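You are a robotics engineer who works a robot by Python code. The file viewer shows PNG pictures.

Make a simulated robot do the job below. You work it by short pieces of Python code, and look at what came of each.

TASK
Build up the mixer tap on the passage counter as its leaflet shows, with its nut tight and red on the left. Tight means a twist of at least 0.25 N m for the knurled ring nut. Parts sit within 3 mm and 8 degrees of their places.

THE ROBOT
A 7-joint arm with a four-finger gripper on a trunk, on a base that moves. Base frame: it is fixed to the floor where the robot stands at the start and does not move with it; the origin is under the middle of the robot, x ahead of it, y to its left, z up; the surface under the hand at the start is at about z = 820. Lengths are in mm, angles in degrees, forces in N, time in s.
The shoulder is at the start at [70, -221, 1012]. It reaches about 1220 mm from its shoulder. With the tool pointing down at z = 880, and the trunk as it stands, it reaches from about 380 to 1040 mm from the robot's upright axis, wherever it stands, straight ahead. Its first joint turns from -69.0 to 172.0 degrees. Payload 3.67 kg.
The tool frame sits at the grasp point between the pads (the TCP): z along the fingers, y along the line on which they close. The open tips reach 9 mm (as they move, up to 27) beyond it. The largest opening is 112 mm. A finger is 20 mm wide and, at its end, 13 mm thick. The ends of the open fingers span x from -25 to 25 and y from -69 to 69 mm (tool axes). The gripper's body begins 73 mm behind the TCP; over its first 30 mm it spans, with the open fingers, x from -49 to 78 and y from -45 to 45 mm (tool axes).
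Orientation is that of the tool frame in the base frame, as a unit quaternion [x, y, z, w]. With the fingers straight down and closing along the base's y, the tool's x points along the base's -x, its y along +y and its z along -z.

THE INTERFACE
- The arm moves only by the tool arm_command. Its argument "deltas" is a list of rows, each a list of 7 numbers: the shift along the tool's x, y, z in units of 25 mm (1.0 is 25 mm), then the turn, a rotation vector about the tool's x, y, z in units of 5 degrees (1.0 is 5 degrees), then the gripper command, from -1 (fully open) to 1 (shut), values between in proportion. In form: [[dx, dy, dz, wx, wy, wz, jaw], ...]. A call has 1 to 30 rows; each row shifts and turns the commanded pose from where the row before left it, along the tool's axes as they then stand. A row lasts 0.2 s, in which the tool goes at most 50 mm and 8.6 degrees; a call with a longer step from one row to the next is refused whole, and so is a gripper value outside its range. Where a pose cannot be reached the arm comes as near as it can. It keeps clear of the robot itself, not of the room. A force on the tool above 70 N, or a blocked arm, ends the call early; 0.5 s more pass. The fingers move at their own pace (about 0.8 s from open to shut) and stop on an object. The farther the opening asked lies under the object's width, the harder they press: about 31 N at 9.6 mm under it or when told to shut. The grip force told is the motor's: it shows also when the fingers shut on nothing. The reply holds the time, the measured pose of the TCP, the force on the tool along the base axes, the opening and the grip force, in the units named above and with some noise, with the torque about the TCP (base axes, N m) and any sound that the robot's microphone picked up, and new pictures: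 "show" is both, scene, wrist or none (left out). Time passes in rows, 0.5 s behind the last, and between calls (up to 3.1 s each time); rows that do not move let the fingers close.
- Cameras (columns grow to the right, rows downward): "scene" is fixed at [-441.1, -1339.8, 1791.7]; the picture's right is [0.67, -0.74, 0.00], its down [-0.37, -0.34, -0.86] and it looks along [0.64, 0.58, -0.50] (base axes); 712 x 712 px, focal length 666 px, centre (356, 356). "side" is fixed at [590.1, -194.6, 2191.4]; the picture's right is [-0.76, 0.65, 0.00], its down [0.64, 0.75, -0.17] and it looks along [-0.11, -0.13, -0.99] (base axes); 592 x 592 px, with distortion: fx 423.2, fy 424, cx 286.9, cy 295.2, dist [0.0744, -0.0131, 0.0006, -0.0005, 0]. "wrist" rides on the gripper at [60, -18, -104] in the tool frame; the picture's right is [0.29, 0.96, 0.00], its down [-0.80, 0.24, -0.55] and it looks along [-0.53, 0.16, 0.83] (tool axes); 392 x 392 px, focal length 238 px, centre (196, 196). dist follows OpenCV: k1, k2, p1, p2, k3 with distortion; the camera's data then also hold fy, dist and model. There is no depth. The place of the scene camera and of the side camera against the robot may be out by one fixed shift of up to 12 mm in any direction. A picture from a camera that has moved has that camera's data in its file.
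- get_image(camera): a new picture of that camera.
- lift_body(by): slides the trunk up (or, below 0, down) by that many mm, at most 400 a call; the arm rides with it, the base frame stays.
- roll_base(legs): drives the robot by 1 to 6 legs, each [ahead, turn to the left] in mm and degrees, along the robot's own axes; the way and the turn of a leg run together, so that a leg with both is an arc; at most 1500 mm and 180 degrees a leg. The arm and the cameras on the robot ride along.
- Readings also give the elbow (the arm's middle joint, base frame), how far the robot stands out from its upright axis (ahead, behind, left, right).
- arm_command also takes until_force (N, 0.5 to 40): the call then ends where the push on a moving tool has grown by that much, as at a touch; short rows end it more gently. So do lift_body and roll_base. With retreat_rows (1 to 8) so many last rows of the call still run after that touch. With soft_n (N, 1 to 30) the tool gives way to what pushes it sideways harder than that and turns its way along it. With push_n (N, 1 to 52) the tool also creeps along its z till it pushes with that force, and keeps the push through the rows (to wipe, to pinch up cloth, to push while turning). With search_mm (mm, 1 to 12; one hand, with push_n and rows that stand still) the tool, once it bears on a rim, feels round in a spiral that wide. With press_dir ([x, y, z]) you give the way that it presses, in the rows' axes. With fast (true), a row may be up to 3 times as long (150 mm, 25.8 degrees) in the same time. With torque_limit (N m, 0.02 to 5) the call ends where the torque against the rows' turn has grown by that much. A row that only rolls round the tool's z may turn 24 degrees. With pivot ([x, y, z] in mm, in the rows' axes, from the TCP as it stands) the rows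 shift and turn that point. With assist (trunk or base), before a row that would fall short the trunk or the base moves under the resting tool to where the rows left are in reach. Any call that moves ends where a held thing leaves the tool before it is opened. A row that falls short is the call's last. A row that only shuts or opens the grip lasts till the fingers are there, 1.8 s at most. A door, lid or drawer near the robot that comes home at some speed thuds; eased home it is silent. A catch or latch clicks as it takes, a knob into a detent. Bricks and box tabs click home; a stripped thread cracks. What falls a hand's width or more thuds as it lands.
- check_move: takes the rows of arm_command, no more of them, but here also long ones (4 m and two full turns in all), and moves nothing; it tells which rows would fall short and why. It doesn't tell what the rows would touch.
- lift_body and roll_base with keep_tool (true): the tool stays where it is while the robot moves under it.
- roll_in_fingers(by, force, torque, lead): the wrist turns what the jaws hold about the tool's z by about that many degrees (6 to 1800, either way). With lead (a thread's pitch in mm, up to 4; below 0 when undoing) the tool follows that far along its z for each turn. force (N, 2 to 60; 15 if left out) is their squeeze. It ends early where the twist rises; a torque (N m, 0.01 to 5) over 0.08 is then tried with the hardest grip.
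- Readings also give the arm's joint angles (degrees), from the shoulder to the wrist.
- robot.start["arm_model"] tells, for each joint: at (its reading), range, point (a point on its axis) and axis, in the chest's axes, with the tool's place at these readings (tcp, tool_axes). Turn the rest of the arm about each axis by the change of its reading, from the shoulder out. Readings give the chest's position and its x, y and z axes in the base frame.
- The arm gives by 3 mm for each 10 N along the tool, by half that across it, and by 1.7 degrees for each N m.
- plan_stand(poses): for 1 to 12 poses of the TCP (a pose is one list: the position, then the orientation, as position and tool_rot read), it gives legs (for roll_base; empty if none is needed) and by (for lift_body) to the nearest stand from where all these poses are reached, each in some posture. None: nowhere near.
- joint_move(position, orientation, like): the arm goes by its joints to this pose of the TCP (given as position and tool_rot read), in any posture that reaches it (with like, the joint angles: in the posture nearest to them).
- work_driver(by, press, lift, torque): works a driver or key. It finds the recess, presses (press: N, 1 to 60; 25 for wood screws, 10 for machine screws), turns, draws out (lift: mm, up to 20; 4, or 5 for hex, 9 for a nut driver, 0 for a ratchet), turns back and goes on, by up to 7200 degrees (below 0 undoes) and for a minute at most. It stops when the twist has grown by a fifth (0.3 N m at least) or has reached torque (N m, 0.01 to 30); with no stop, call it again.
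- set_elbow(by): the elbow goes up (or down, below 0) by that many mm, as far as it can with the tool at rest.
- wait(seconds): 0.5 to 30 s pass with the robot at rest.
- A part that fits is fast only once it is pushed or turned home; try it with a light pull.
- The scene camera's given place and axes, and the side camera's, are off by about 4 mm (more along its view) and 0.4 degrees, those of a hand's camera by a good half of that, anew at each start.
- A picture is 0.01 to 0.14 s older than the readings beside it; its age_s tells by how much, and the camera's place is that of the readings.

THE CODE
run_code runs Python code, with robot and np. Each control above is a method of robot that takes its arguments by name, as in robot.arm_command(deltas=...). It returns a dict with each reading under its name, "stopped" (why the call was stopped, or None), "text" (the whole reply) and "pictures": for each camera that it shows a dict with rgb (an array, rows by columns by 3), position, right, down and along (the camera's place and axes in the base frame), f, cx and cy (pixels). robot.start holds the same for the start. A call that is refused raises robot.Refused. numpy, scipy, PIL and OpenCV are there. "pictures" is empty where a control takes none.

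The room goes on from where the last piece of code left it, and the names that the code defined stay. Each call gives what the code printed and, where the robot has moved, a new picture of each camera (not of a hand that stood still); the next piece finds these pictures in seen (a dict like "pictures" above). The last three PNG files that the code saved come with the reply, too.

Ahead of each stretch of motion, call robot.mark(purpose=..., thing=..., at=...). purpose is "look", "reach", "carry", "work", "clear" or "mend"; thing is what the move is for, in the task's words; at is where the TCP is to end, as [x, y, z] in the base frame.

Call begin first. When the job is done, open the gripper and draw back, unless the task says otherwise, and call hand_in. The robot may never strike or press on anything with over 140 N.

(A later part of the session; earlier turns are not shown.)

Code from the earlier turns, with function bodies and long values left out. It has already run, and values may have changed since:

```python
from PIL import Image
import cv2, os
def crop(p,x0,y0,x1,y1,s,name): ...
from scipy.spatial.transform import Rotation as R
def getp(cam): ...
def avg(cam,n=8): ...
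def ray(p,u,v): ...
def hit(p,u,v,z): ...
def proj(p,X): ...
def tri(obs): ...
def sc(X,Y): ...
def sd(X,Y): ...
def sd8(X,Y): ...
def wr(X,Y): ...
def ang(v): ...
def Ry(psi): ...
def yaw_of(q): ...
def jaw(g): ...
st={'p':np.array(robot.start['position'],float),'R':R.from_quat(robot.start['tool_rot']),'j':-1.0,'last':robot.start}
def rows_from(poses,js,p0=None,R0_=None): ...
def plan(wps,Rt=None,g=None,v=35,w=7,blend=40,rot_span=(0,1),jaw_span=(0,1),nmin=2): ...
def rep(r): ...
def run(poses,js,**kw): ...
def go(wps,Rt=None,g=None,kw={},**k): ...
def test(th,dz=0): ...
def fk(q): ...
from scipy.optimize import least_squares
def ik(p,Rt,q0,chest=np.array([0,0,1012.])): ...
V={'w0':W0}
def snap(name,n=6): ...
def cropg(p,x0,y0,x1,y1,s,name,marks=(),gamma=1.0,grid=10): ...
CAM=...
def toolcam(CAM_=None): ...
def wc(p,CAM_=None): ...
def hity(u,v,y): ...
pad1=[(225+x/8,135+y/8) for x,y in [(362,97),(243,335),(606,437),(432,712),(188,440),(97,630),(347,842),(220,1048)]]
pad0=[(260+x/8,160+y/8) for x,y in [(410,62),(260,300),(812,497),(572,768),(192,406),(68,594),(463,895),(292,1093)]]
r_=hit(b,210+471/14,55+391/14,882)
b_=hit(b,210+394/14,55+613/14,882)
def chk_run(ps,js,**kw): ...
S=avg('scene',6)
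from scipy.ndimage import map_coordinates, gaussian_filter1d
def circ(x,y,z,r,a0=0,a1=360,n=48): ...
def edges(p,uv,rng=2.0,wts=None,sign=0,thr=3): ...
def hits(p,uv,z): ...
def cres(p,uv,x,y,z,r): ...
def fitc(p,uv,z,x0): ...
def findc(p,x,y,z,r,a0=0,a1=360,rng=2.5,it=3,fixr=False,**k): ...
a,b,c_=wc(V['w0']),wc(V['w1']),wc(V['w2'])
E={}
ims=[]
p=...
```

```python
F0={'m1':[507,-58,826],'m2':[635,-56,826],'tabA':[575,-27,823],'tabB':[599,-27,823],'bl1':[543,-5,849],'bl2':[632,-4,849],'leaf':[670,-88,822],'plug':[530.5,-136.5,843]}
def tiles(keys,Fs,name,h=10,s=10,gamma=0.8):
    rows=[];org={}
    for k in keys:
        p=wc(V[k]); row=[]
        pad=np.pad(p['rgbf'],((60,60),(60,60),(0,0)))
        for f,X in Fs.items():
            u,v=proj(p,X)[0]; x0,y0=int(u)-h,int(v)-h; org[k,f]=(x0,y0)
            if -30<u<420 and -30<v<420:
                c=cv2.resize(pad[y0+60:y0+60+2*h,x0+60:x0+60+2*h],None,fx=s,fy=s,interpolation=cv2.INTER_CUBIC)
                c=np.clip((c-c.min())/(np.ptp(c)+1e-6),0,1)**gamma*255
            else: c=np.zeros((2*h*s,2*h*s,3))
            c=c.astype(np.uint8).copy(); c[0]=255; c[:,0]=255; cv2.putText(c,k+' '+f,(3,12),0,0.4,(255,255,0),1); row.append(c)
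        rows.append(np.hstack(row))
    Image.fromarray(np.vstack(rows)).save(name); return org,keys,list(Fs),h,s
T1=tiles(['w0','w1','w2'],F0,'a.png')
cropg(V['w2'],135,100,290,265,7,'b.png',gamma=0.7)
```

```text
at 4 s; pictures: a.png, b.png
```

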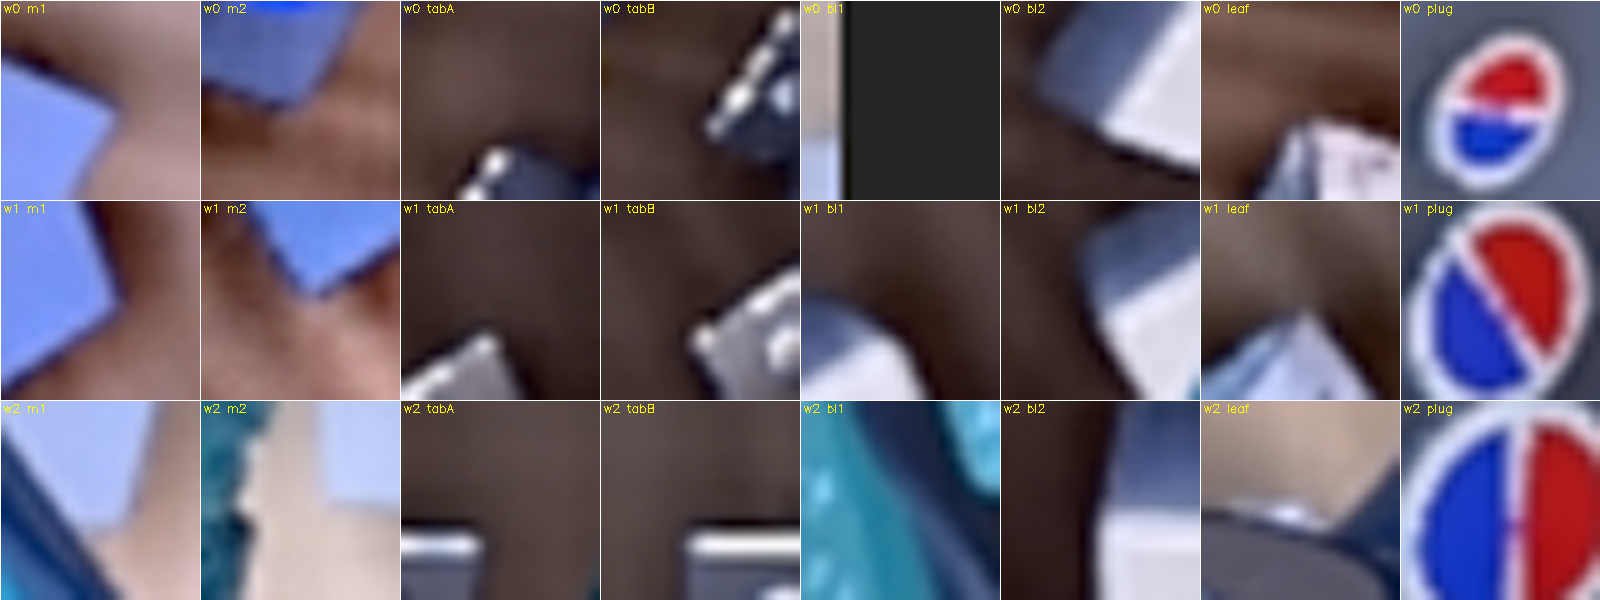

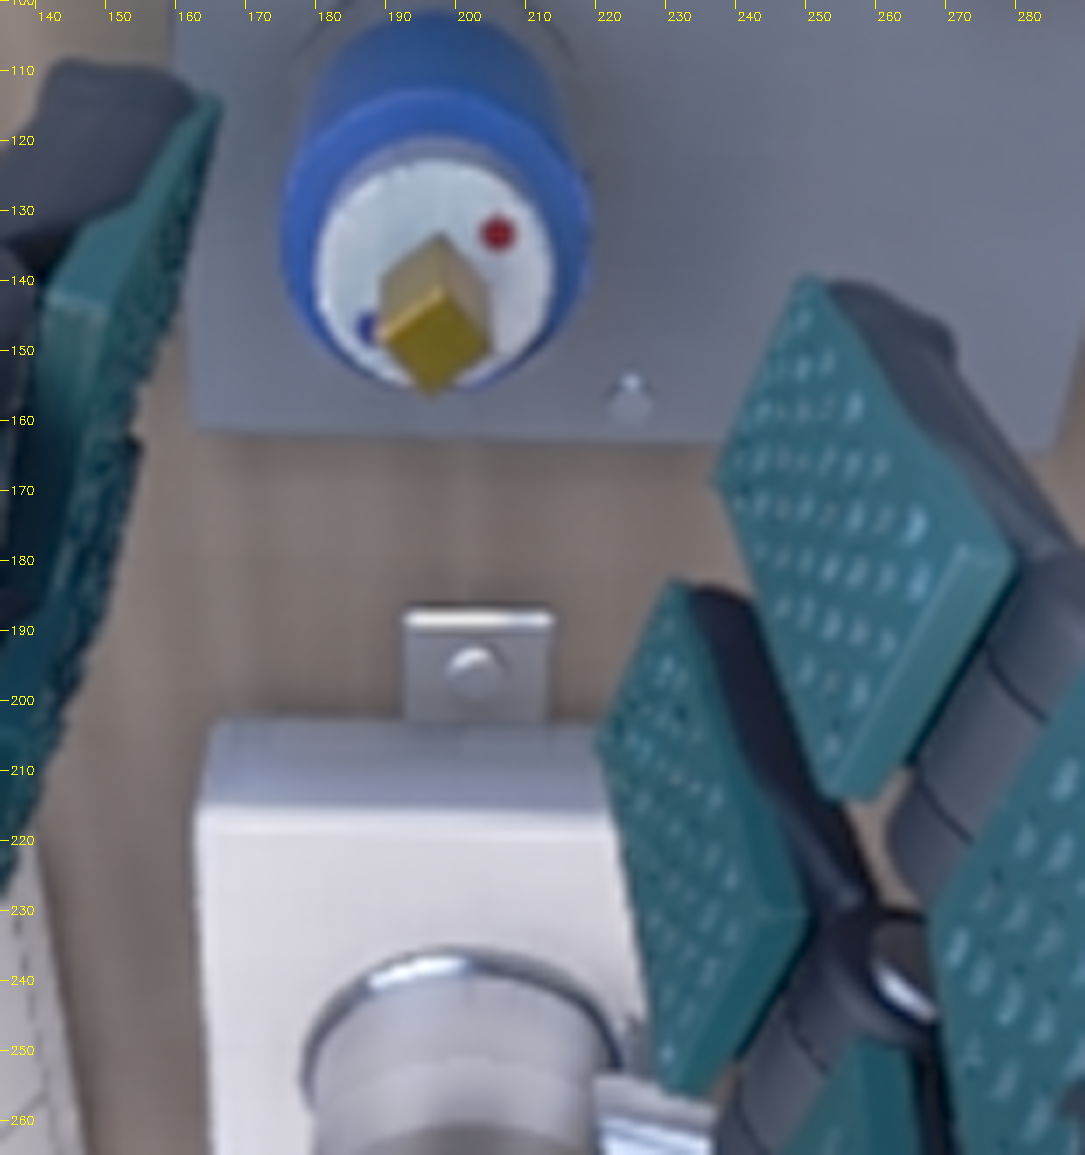

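```python
OBS=[]  # view, feature, u, v
def addt(T,picks):
    org,keys,fs,h,s=T
    for X,Y in picks:
        k=keys[int(Y//(2*h*s))]; f=fs[int(X//(2*h*s))]; x0,y0=org[k,f]
        OBS.append((k,f,x0+(X%(2*h*s))/s,y0+(Y%(2*h*s))/s))
addt(T1,[(123,108),(122,303),(130,532),(303,111),(313,302),(324,502),(497,162),(486,343),(474,545),(714,127),(705,339),(697,545),(1100,130),(1101,320),(1096,512),(1310,118),(1306,311),(1496,110),(1497,307),(1516,527)])
OBS+=[('w0','red',300+365/10,58+248/10),('w1','red',210+471/14,55+391/14),('w2','red',165+576/14,90+607/14)]
F0['red']=[594,-106,882]
CIR={'neck':[600,-101,882,12.5]}
pad2=[(135+x/7,100+y/7) for x,y in [(805,274),(711,485),(962,547),(826,797),(673,579),(593,745),(762,910),(660,1092)]]
PADS=[(pad0,111.8),(pad1,71.4),(pad2,47.4)]
LP=[((135+224/7,100+97/7),2,0),((135+103/7,100+305/7),2,1)]
def bundle(verbose=True,wp=0.6):
    global CAM,BA
    views=sorted({o[0] for o in OBS}|{k for k,c in E if c in CIR}); fs=sorted({o[1] for o in OBS}); cs=sorted(CIR)
    C0=np.array([60.3,-17.6,-103.8]); Rn=R.from_matrix(np.array([[0.2861,0.9582,0.0013],[-0.798,0.239,-0.5533],[-0.5305,0.1573,0.833]]).T)
    def unpack(x):
        C={'c':C0+x[:3],'R':R.from_rotvec(np.radians(x[3:6]))*Rn,'f':238.4+x[6]}
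        i=7; vs={}
        for k in views:
            vs[k]=wc({'tcp':V[k]['tcp']+x[i:i+3],'q':(R.from_rotvec(np.radians(x[i+3:i+6]))*R.from_quat(V[k]['q'])).as_quat()},C); i+=6
        Fx={f:x[i+3*j:i+3*j+3] for j,f in enumerate(fs)}; i+=3*len(fs)
        Cx={c:x[i+4*j:i+4*j+4] for j,c in enumerate(cs)}; i+=4*len(cs)
        return C,vs,Fx,Cx,x[i:]
    def res(x):
        C,vs,Fx,Cx,pp=unpack(x); r=[x[:3]/2,x[3:6]/0.3,[x[6]/1.5]]
        for j in range(len(views)): r+=[x[7+6*j:10+6*j]/0.3,x[10+6*j:13+6*j]/0.08]
        for k,f,u,v in OBS: r.append((proj(vs[k],Fx[f])[0]-[u,v])/0.35)
        for (k,c),e in E.items():
            if c in Cx: r.append(cres(vs[k],e,*Cx[c])/0.2*np.sqrt(3/len(e)))
        tc=toolcam(C); xo,xi,L,dy,dy2=pp[:5]
        for j,(pd,g) in enumerate(PADS):
            z=pp[5+j]; y=g/2+dy; y2=g/2+dy2
            X=[[xo,y,z],[xi,y,z],[xo,y2,z-L],[xi,y2,z-L],[-xi,y,z],[-xo,y,z],[-xi,y2,z-L],[-xo,y2,z-L]]
            r.append(((proj(tc,X)-pd)/wp).ravel())
        for uv,j,t in LP: r.append((proj(tc,[xo,-PADS[j][1]/2-(dy2 if t else dy),pp[5+j]-L*t])[0]-uv)/wp)
        r.append([(xo+xi-30)/0.5,dy/1,dy2/1])
        return np.concatenate(r)
    x0=np.r_[np.zeros(7+6*len(views)),np.concatenate([F0[f] for f in fs]),np.concatenate([CIR[c] for c in cs]),25,5,45,0,0,9,21,25]
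    s=least_squares(res,x0,loss='soft_l1',f_scale=2); C,vs,Fx,Cx,pp=unpack(s.x)
    sd_=np.sqrt(np.diag(np.linalg.pinv(s.jac.T@s.jac)))
    CAM=C; BA=(vs,Fx,Cx)
    if verbose:
        print('cost',s.cost,len(s.fun),'cam',s.x[:7].round(2),sd_[:7].round(2),'pads',pp.round(2))
        for j,k in enumerate(views): print(k,s.x[7+6*j:13+6*j].round(2))
        print({f:v.round(1).tolist() for f,v in Fx.items()})
        i=7+6*len(views)+3*len(fs)
        for j,c in enumerate(cs): print(c,Cx[c].round(2),sd_[i+4*j:i+4*j+4].round(2))
bundle()
```

```text
Traceback (most recent call last):
  File "code13", line 51, in <module>
    bundle()
    ~~~~~~^^
  File "code13", line 42, in bundle
    s=least_squares(res,x0,loss='soft_l1',f_scale=2); C,vs,Fx,Cx,pp=unpack(s.x)
  File "code13", line 30, in res
    for k,f,u,v in OBS: r.append((proj(vs[k],Fx[f])[0]-[u,v])/0.35)
                                  ~~~~^^^^^^^^^^^^^
  File "code2", line 31, in proj
    return np.stack([x*p['f']+p['cx'],y*p.get('fy',p['f'])+p['cy']],-1)
                              ~^^^^^^
KeyError: 'cx'
at 4 s; pictures: none, as the robot has not moved
```

```python
def wc(p,CAM_=None):
    t=toolcam(CAM_); Rt=R.from_quat(p['q']); o=dict(p)
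    o.update(position=p['tcp']+Rt.apply(t['position']),right=Rt.apply(t['right']),down=Rt.apply(t['down']),along=Rt.apply(t['along']),f=t['f'],cx=196.,cy=196.)
    return o
bundle()
```

```text
cost 30.739341703205017 262 cam [ 2.21 -1.08  0.03  0.05  0.02 -0.12  0.79] [0.52 0.33 2.   0.11 0.14 0.15 1.16] pads [24.73  5.15 44.11  0.53  2.26 10.58 24.47 27.94]
w0 [-0.04 -0.02 -0.03 -0.02  0.02  0.  ]
w1 [-0.07  0.35  0.07  0.08  0.03 -0.11]
w2 [ 0.11 -0.33 -0.03 -0.02 -0.03  0.09]
{'bl2': [634.2, -0.8, 842.9], 'leaf': [669.3, -88.6, 821.6], 'm1': [505.2, -58.8, 827.1], 'm2': [633.7, -57.9, 825.2], 'plug': [529.2, -137.5, 840.0], 'red': [592.7, -108.0, 881.0], 'tabA': [578.9, -25.2, 823.0], 'tabB': [600.1, -23.2, 820.3]}
neck [ 599.38 -102.4   879.56   12.63] [0.35 0.79 2.77 0.11]
at 4 s; pictures: none, as the robot has not moved
```

```python
def sync():
    r=st['last']; st['p']=np.array(r['position'],float); st['R']=R.from_quat(r['tool_rot'])
sync()
r=chk_run(*plan([[599.3,-102.1,902.3]],Ry(75),g=37,v=14))
p=snap('w3'); cropg(p,150,100,270,230,8,'a.png',gamma=0.75)
S=avg('scene',6); cropg(S,245,310,305,380,14,'b.png',gamma=0.7)
```

```text
t 5.6 pos [599.3, -103.5, 903.5] yaw 74.9 lean [-0.02 -0.16] F [0.1, -0.5, 0.5] T [0.03, 0.0, 0.01] gap 36.4 gf 0.0 stop: None
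    joint angles: [157.4, 2.7, 16.8, 121.4, -14.5, -38.5, -49.0]
    elbow: [301.3, -236.1, 1478.7]
    joints allow a turn about the tool's z of: [80.0, -170.0]
at 6 s; pictures: scene, wrist, side, a.png, b.png
```

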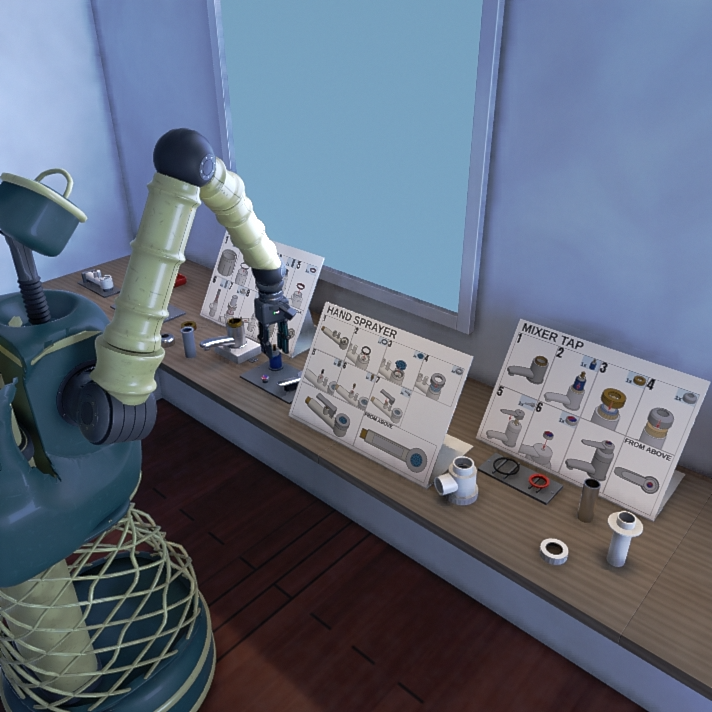

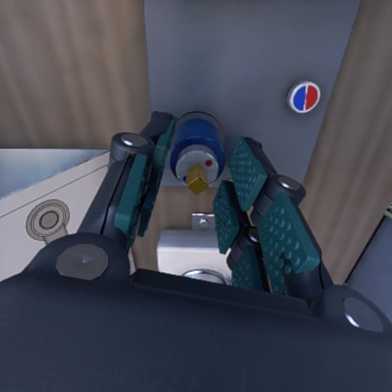

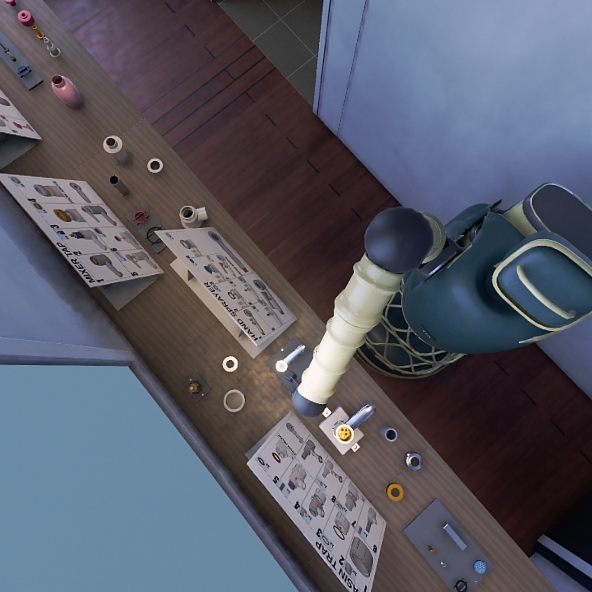

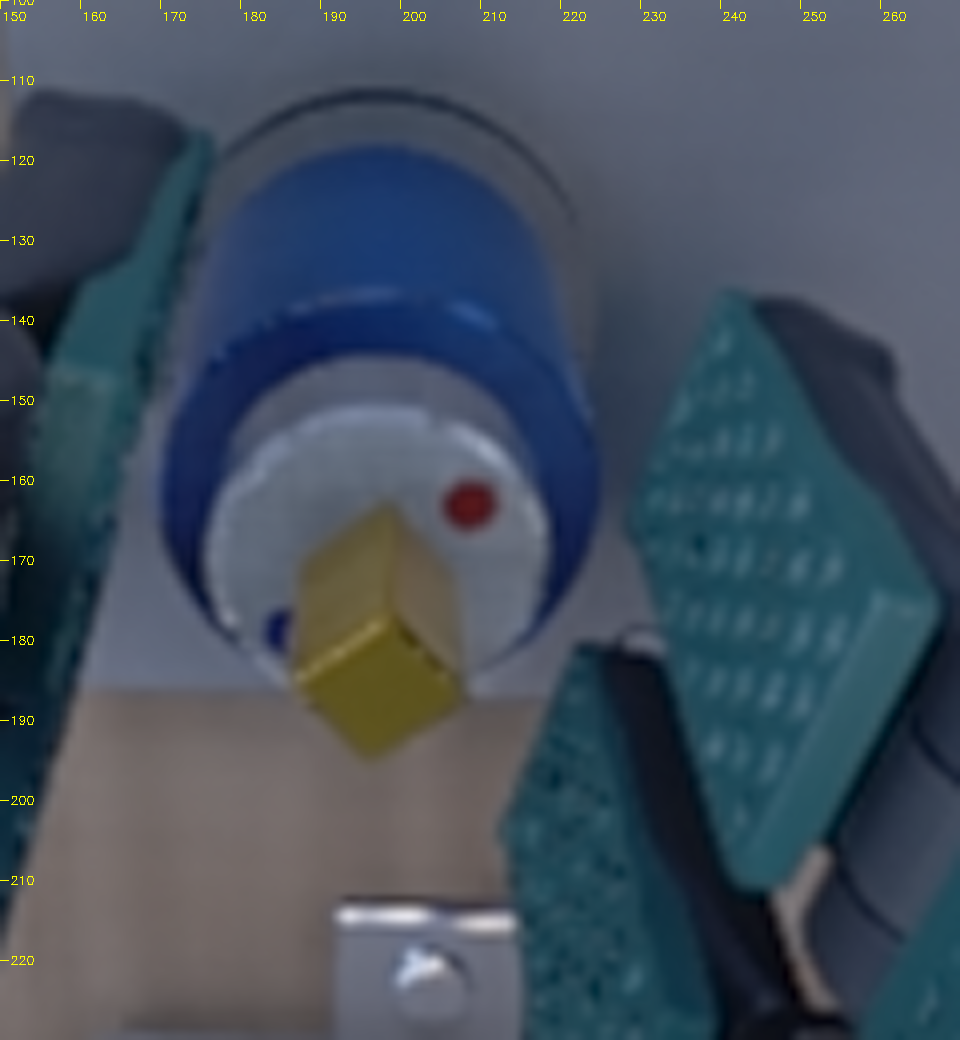

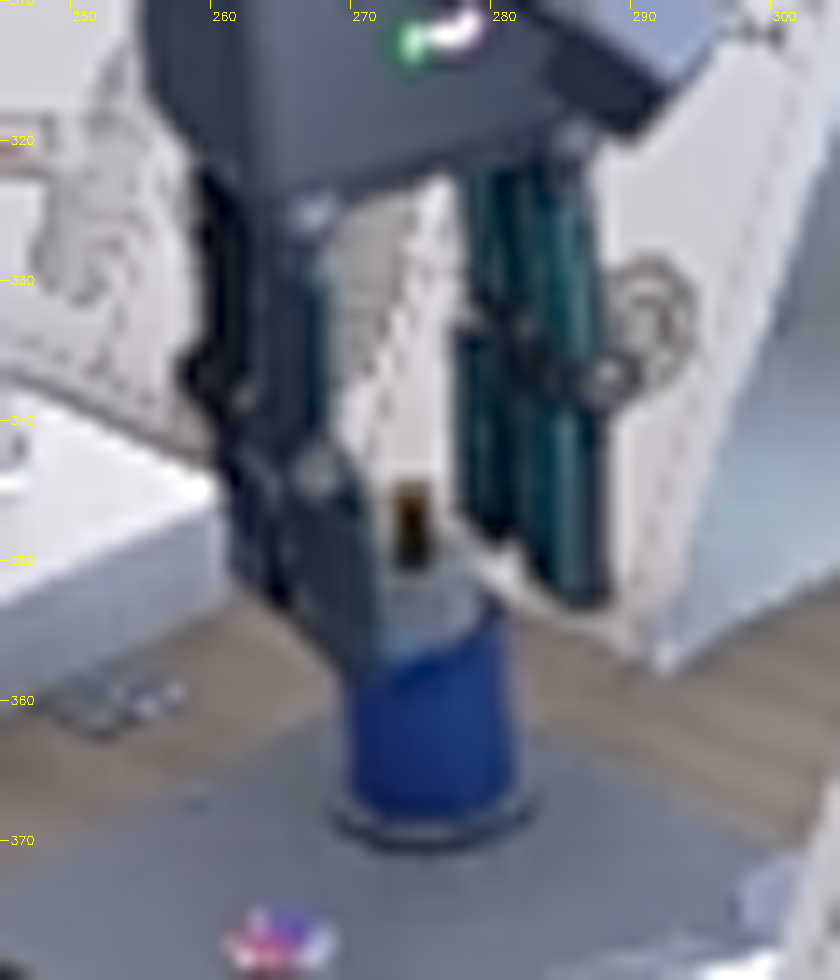

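```python
p=wc(V['w3'])
e,c1,s1=findc(p,*BA[2]['neck'],a0=150,a1=390,wts=[1,0,0],sign=-1); print(c1,s1); E['w3','neck']=e
f8=lambda x,y:(150+x/8,100+y/8)
OBS+=[('w3','red',*f8(469,505)),('w3','tabB',*f8(346,914))]
bundle()
vs,Fx,Cx=BA
print('neck in tool',R.from_quat(vs['w3']['q']).inv().apply(Cx['neck'][:3]-vs['w3']['tcp']))
for q in [(727,287),(627,522),(578,641),(497,833)]: print(hity(*f8(*q),18.7).round(1))
print(hity(*f8(216,135),-18.7).round(1))
for k,p in V.items():
    Rt=R.from_quat(p['q']); print(k,Rt.inv().apply(p['position']-p['tcp']).round(1))
p=vs['w3']; x,y,z,r_=Cx['neck']
cropg(V['w3'],160,105,240,205,11,'a.png',[e,proj(p,circ(x,y,z-8,r_)),proj(p,circ(x,y,z-8,17.5)),proj(p,circ(x,y,z-49,17.5))],gamma=0.7)
sq=hits(p,[f8(392,614),f8(468,690),f8(372,765),f8(292,690)],z+17); print(sq.round(1),[ang(sq[i]-sq[i-1]) for i in range(4)],ang(Fx['red']-Cx['neck'][:3]))
```

```text
[ 598.7  -102.41   12.71] 0.29
cost 35.65080106256339 320 cam [ 2.2  -1.2   0.03  0.02  0.07 -0.15  0.94] [0.51 0.32 2.   0.1  0.13 0.15 1.14] pads [24.74  5.15 44.19  0.57  2.27 10.77 24.7  28.17]
w0 [-0.04 -0.04 -0.05 -0.04  0.01  0.  ]
w1 [-0.14  0.32  0.07  0.07  0.04 -0.12]
w2 [-0.11 -0.35 -0.01 -0.02 -0.01  0.08]
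w3 [ 0.32  0.06 -0.01  0.01  0.01  0.02]
{'bl2': [633.9, -0.8, 842.7], 'leaf': [668.9, -88.7, 821.5], 'm1': [504.9, -58.9, 827.1], 'm2': [633.4, -58.0, 825.0], 'plug': [529.0, -137.6, 840.0], 'red': [592.5, -108.1, 880.7], 'tabA': [578.6, -25.2, 822.8], 'tabB': [599.9, -23.2, 819.8]}
neck [ 599.06 -102.54  879.64   12.64] [0.28 0.73 2.51 0.1 ]
neck in tool [-0.78458963  0.7840527  23.85539382]
[25.4 18.7 27.7]
[ 5.9 18.7 28.3]
[-4.9 18.7 28.2]
[-24.6  18.7  28.5]
[ 51.9 -18.7 -66.5]
w0 [  61.1  -16.9 -104.5]
w1 [  59.9  -16.4 -102.3]
w2 [  60.6  -16.9 -103.9]
w3 [  59.5  -17.5 -103.6]
[[ 598.3 -107.6  896.6]
 [ 592.9 -101.9  896.6]
 [ 599.2  -95.7  896.6]
 [ 604.8 -101.6  896.6]] [-137.30619416775647, 133.23457398162859, 44.782249252658865, -46.5519176520382] -139.9705110498344
at 6 s; pictures: a.png
```

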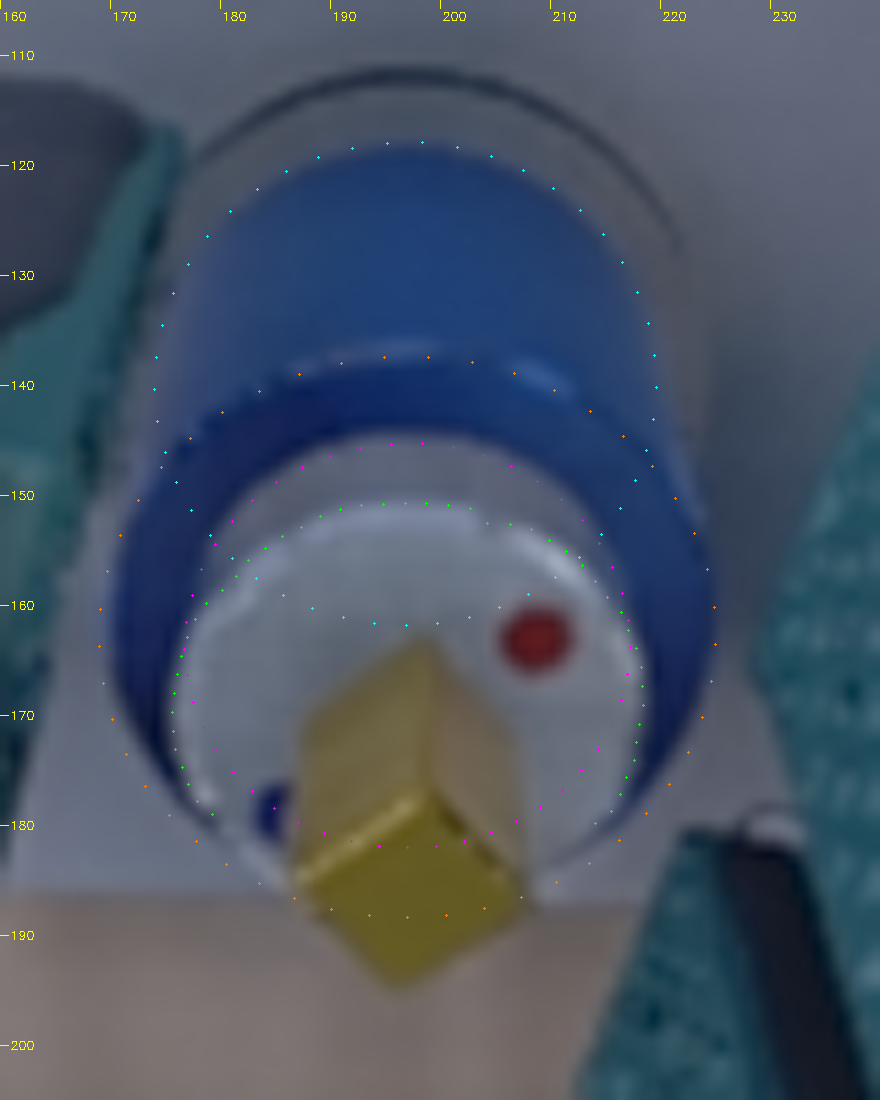

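```python
sync()
tgt=st['p']+st['R'].apply([-0.8,0.7,2.3])
ps=[(tgt,st['R'])]*3
r=run(ps,[jaw(32),jaw(24),jaw(10)])
p=snap('w4'); cropg(p,150,100,270,230,8,'a.png',gamma=0.75)
```

```text
t 6.6 pos [599.4, -102.6, 900.7] yaw 74.9 lean [-0.02 -0.16] F [-0.9, -0.3, 2.1] T [0.0, 0.01, 0.0] gap 22.4 gf 30.5 stop: None
    mean force: [-0.07, 0.46, 0.12]
    joint angles: [157.2, 2.6, 16.8, 121.5, -14.5, -38.2, -48.9]
    elbow: [304.1, -234.5, 1480.0]
    joints allow a turn about the tool's z of: [80.0, -170.0]
at 7 s; pictures: scene, wrist, side, a.png
```

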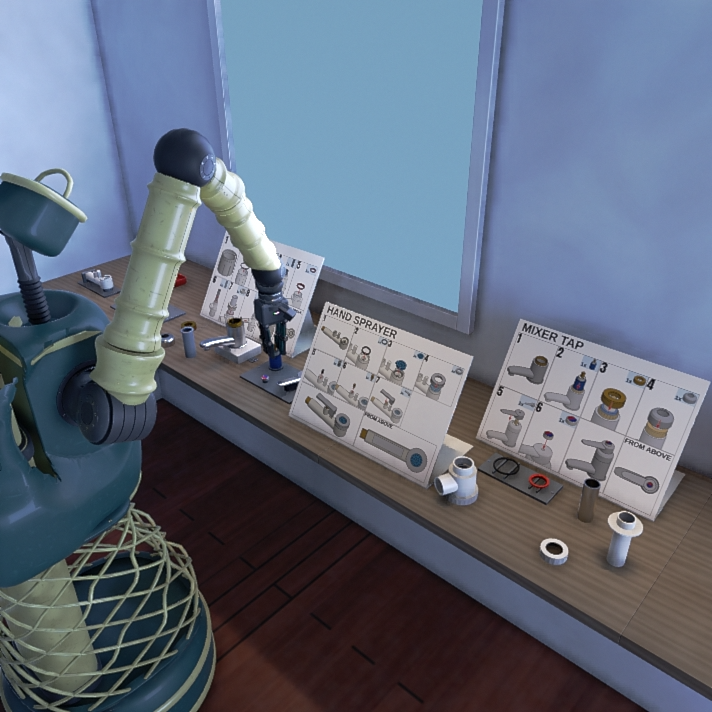

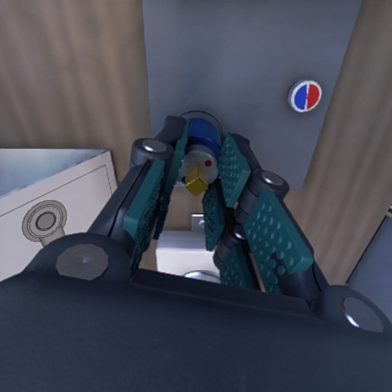

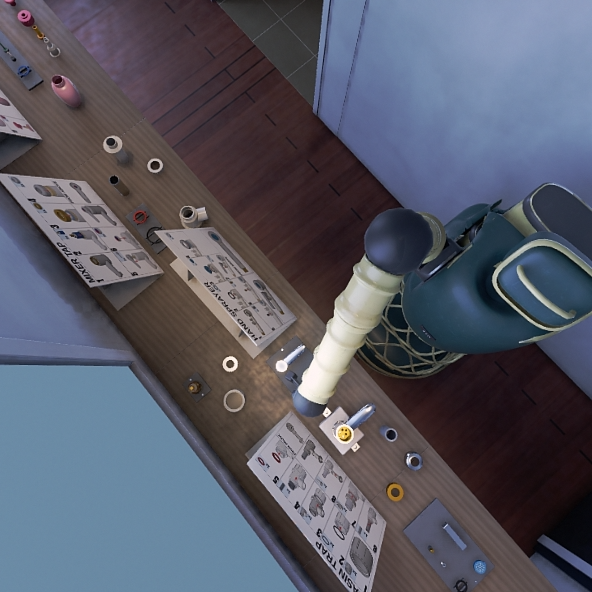

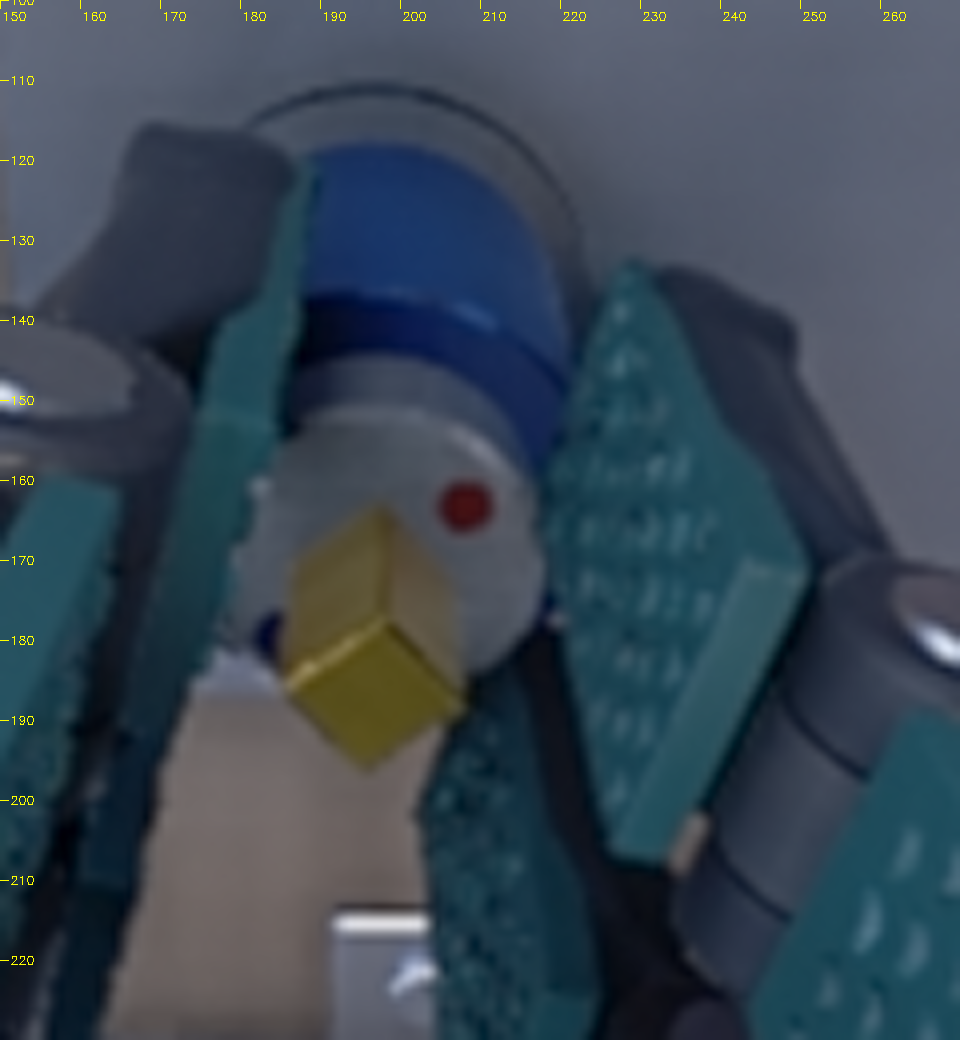

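```python
for q,a in [([600,-5,1040],-45),([610,5,1040],-50),([615,15,1035],-55)]:
    print(q,proj(wc({'tcp':np.array(q),'q':Ry(a).as_quat()}),[[589,50,926],[589,50,880]]).round(0).tolist())
sync()
robot.mark(purpose='carry',thing='cartridge',at=[589,50,958])
r=chk_run(*plan([[599.4,-102.6,1030],[612,10,1036]],Ry(-52),v=28,w=8,blend=70,rot_span=(0.1,1)))
if r:
    p=snap('w5'); cropg(p,140,30,300,210,6,'a.png',gamma=0.75)
    S=avg('scene',6); cropg(S,205,265,285,345,12,'b.png',gamma=0.7)
```

```text
[600, -5, 1040] [[249.0, 80.0], [240.0, 73.0]]
[610, 5, 1040] [[228.0, 71.0], [223.0, 66.0]]
[615, 15, 1035] [[211.0, 72.0], [208.0, 67.0]]
t 11.8 pos [611.4, 11.1, 1036.4] yaw -51.7 lean [-0.05  0.15] F [0.1, 0.5, -0.1] T [-0.01, -0.01, -0.02] gap 22.4 gf 30.6 stop: None
    joint angles: [166.5, -8.0, 20.9, 109.5, 3.2, -55.0, 72.0]
    elbow: [224.0, -134.6, 1501.5]
    joints allow a turn about the tool's z of: [20.0, -300.0]
at 12 s; pictures: scene, wrist, side, a.png, b.png
```

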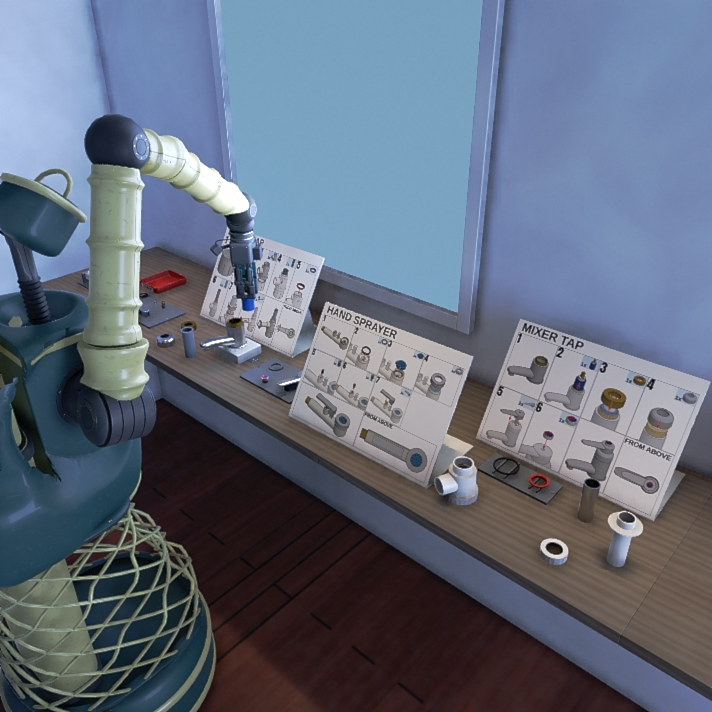

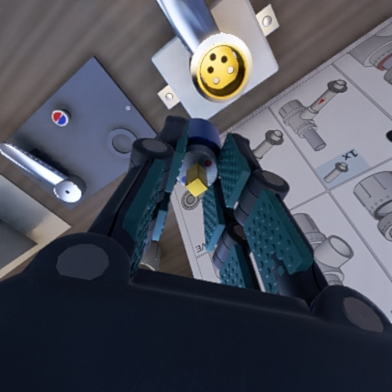

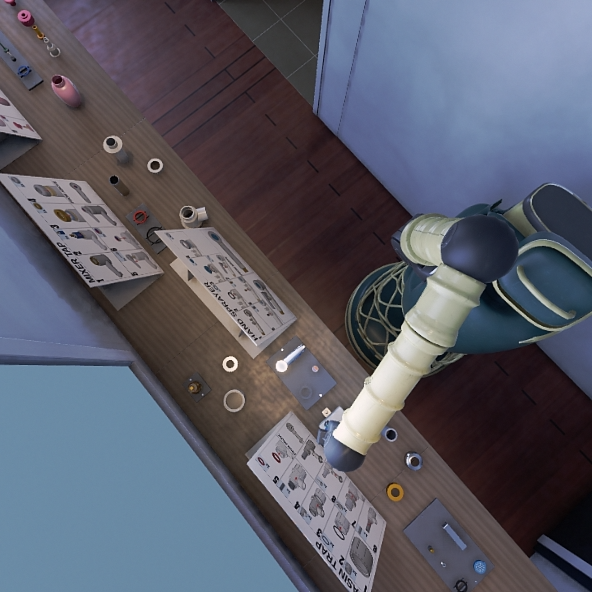

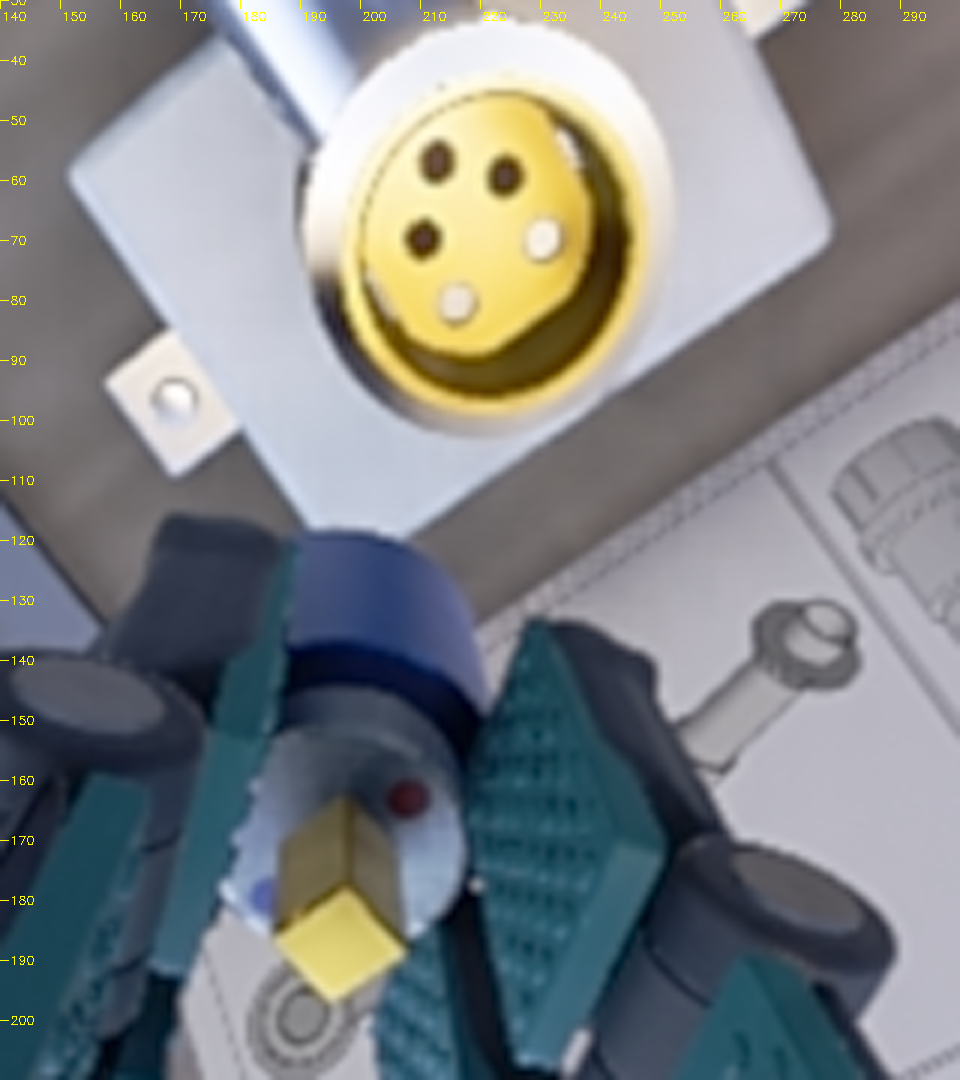

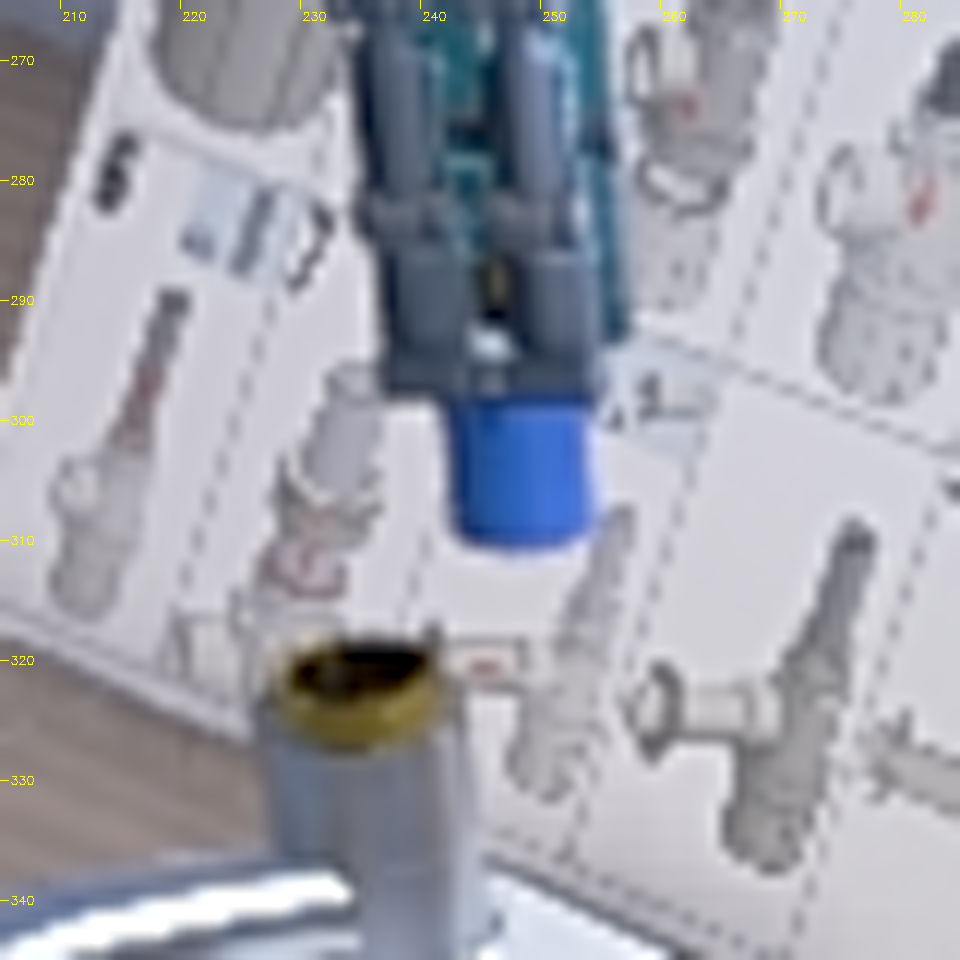

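```python
for f in BA[1]: F0[f]=BA[1][f]
T2=tiles(['w5','w3'],{k:F0[k] for k in ['m1','m2','tabA','tabB','bl1','plug']},'a.png')
p=wc(V['w5']); f6=lambda x,y:(140+x/6,30+y/6)
h=hits(p,[f6(457,303),f6(543,240),f6(423,238),f6(506,175),f6(437,162)],886); print(h.round(1),ang(h[1]-h[0]),ang(h[3]-h[2]))
bl=hits(p,[f6(66,172),f6(308,530),f6(412,537),f6(836,235)],847); print(bl.round(1),ang(bl[1]-bl[0]),ang(bl[3]-bl[2]))
c0,_=fitc(p,np.array([f6(500,89),f6(360,245),f6(490,400),f6(632,235)]),926,[589,50,18]); print(c0)
e,c1,s1=findc(p,c0[0],c0[1],926,c0[2],wts=[1,1,0],sign=1,rng=1.5); print(c1,s1)
e2,c2,s2=findc(p,c0[0],c0[1],926,c0[2]+2.3,wts=[0,0,1],sign=1,rng=1.5); print(c2,s2)
cropg(p,180,25,262,110,12,'b.png',[e,e2])
cropg(p,0,50,160,215,7,'c.png')
```

```text
[[597.2  44.8 886. ]
 [597.3  60.7 886. ]
 [586.2  45.3 886. ]
 [586.3  60.5 886. ]
 [578.8  52.7 886. ]] 89.55967779282956 89.68125856771083
[[545.5  -1.4 847. ]
 [621.2  -2.6 847. ]
 [634.3  13.8 847. ]
 [633.  106.6 847. ]] -0.928046960925088 90.805497624862
[588.77679754  52.75634762  18.27379621]
[588.58  52.54  18.26] 0.25
[588.89  52.22  20.52] 0.45
at 12 s; pictures: a.png, b.png, c.png
```

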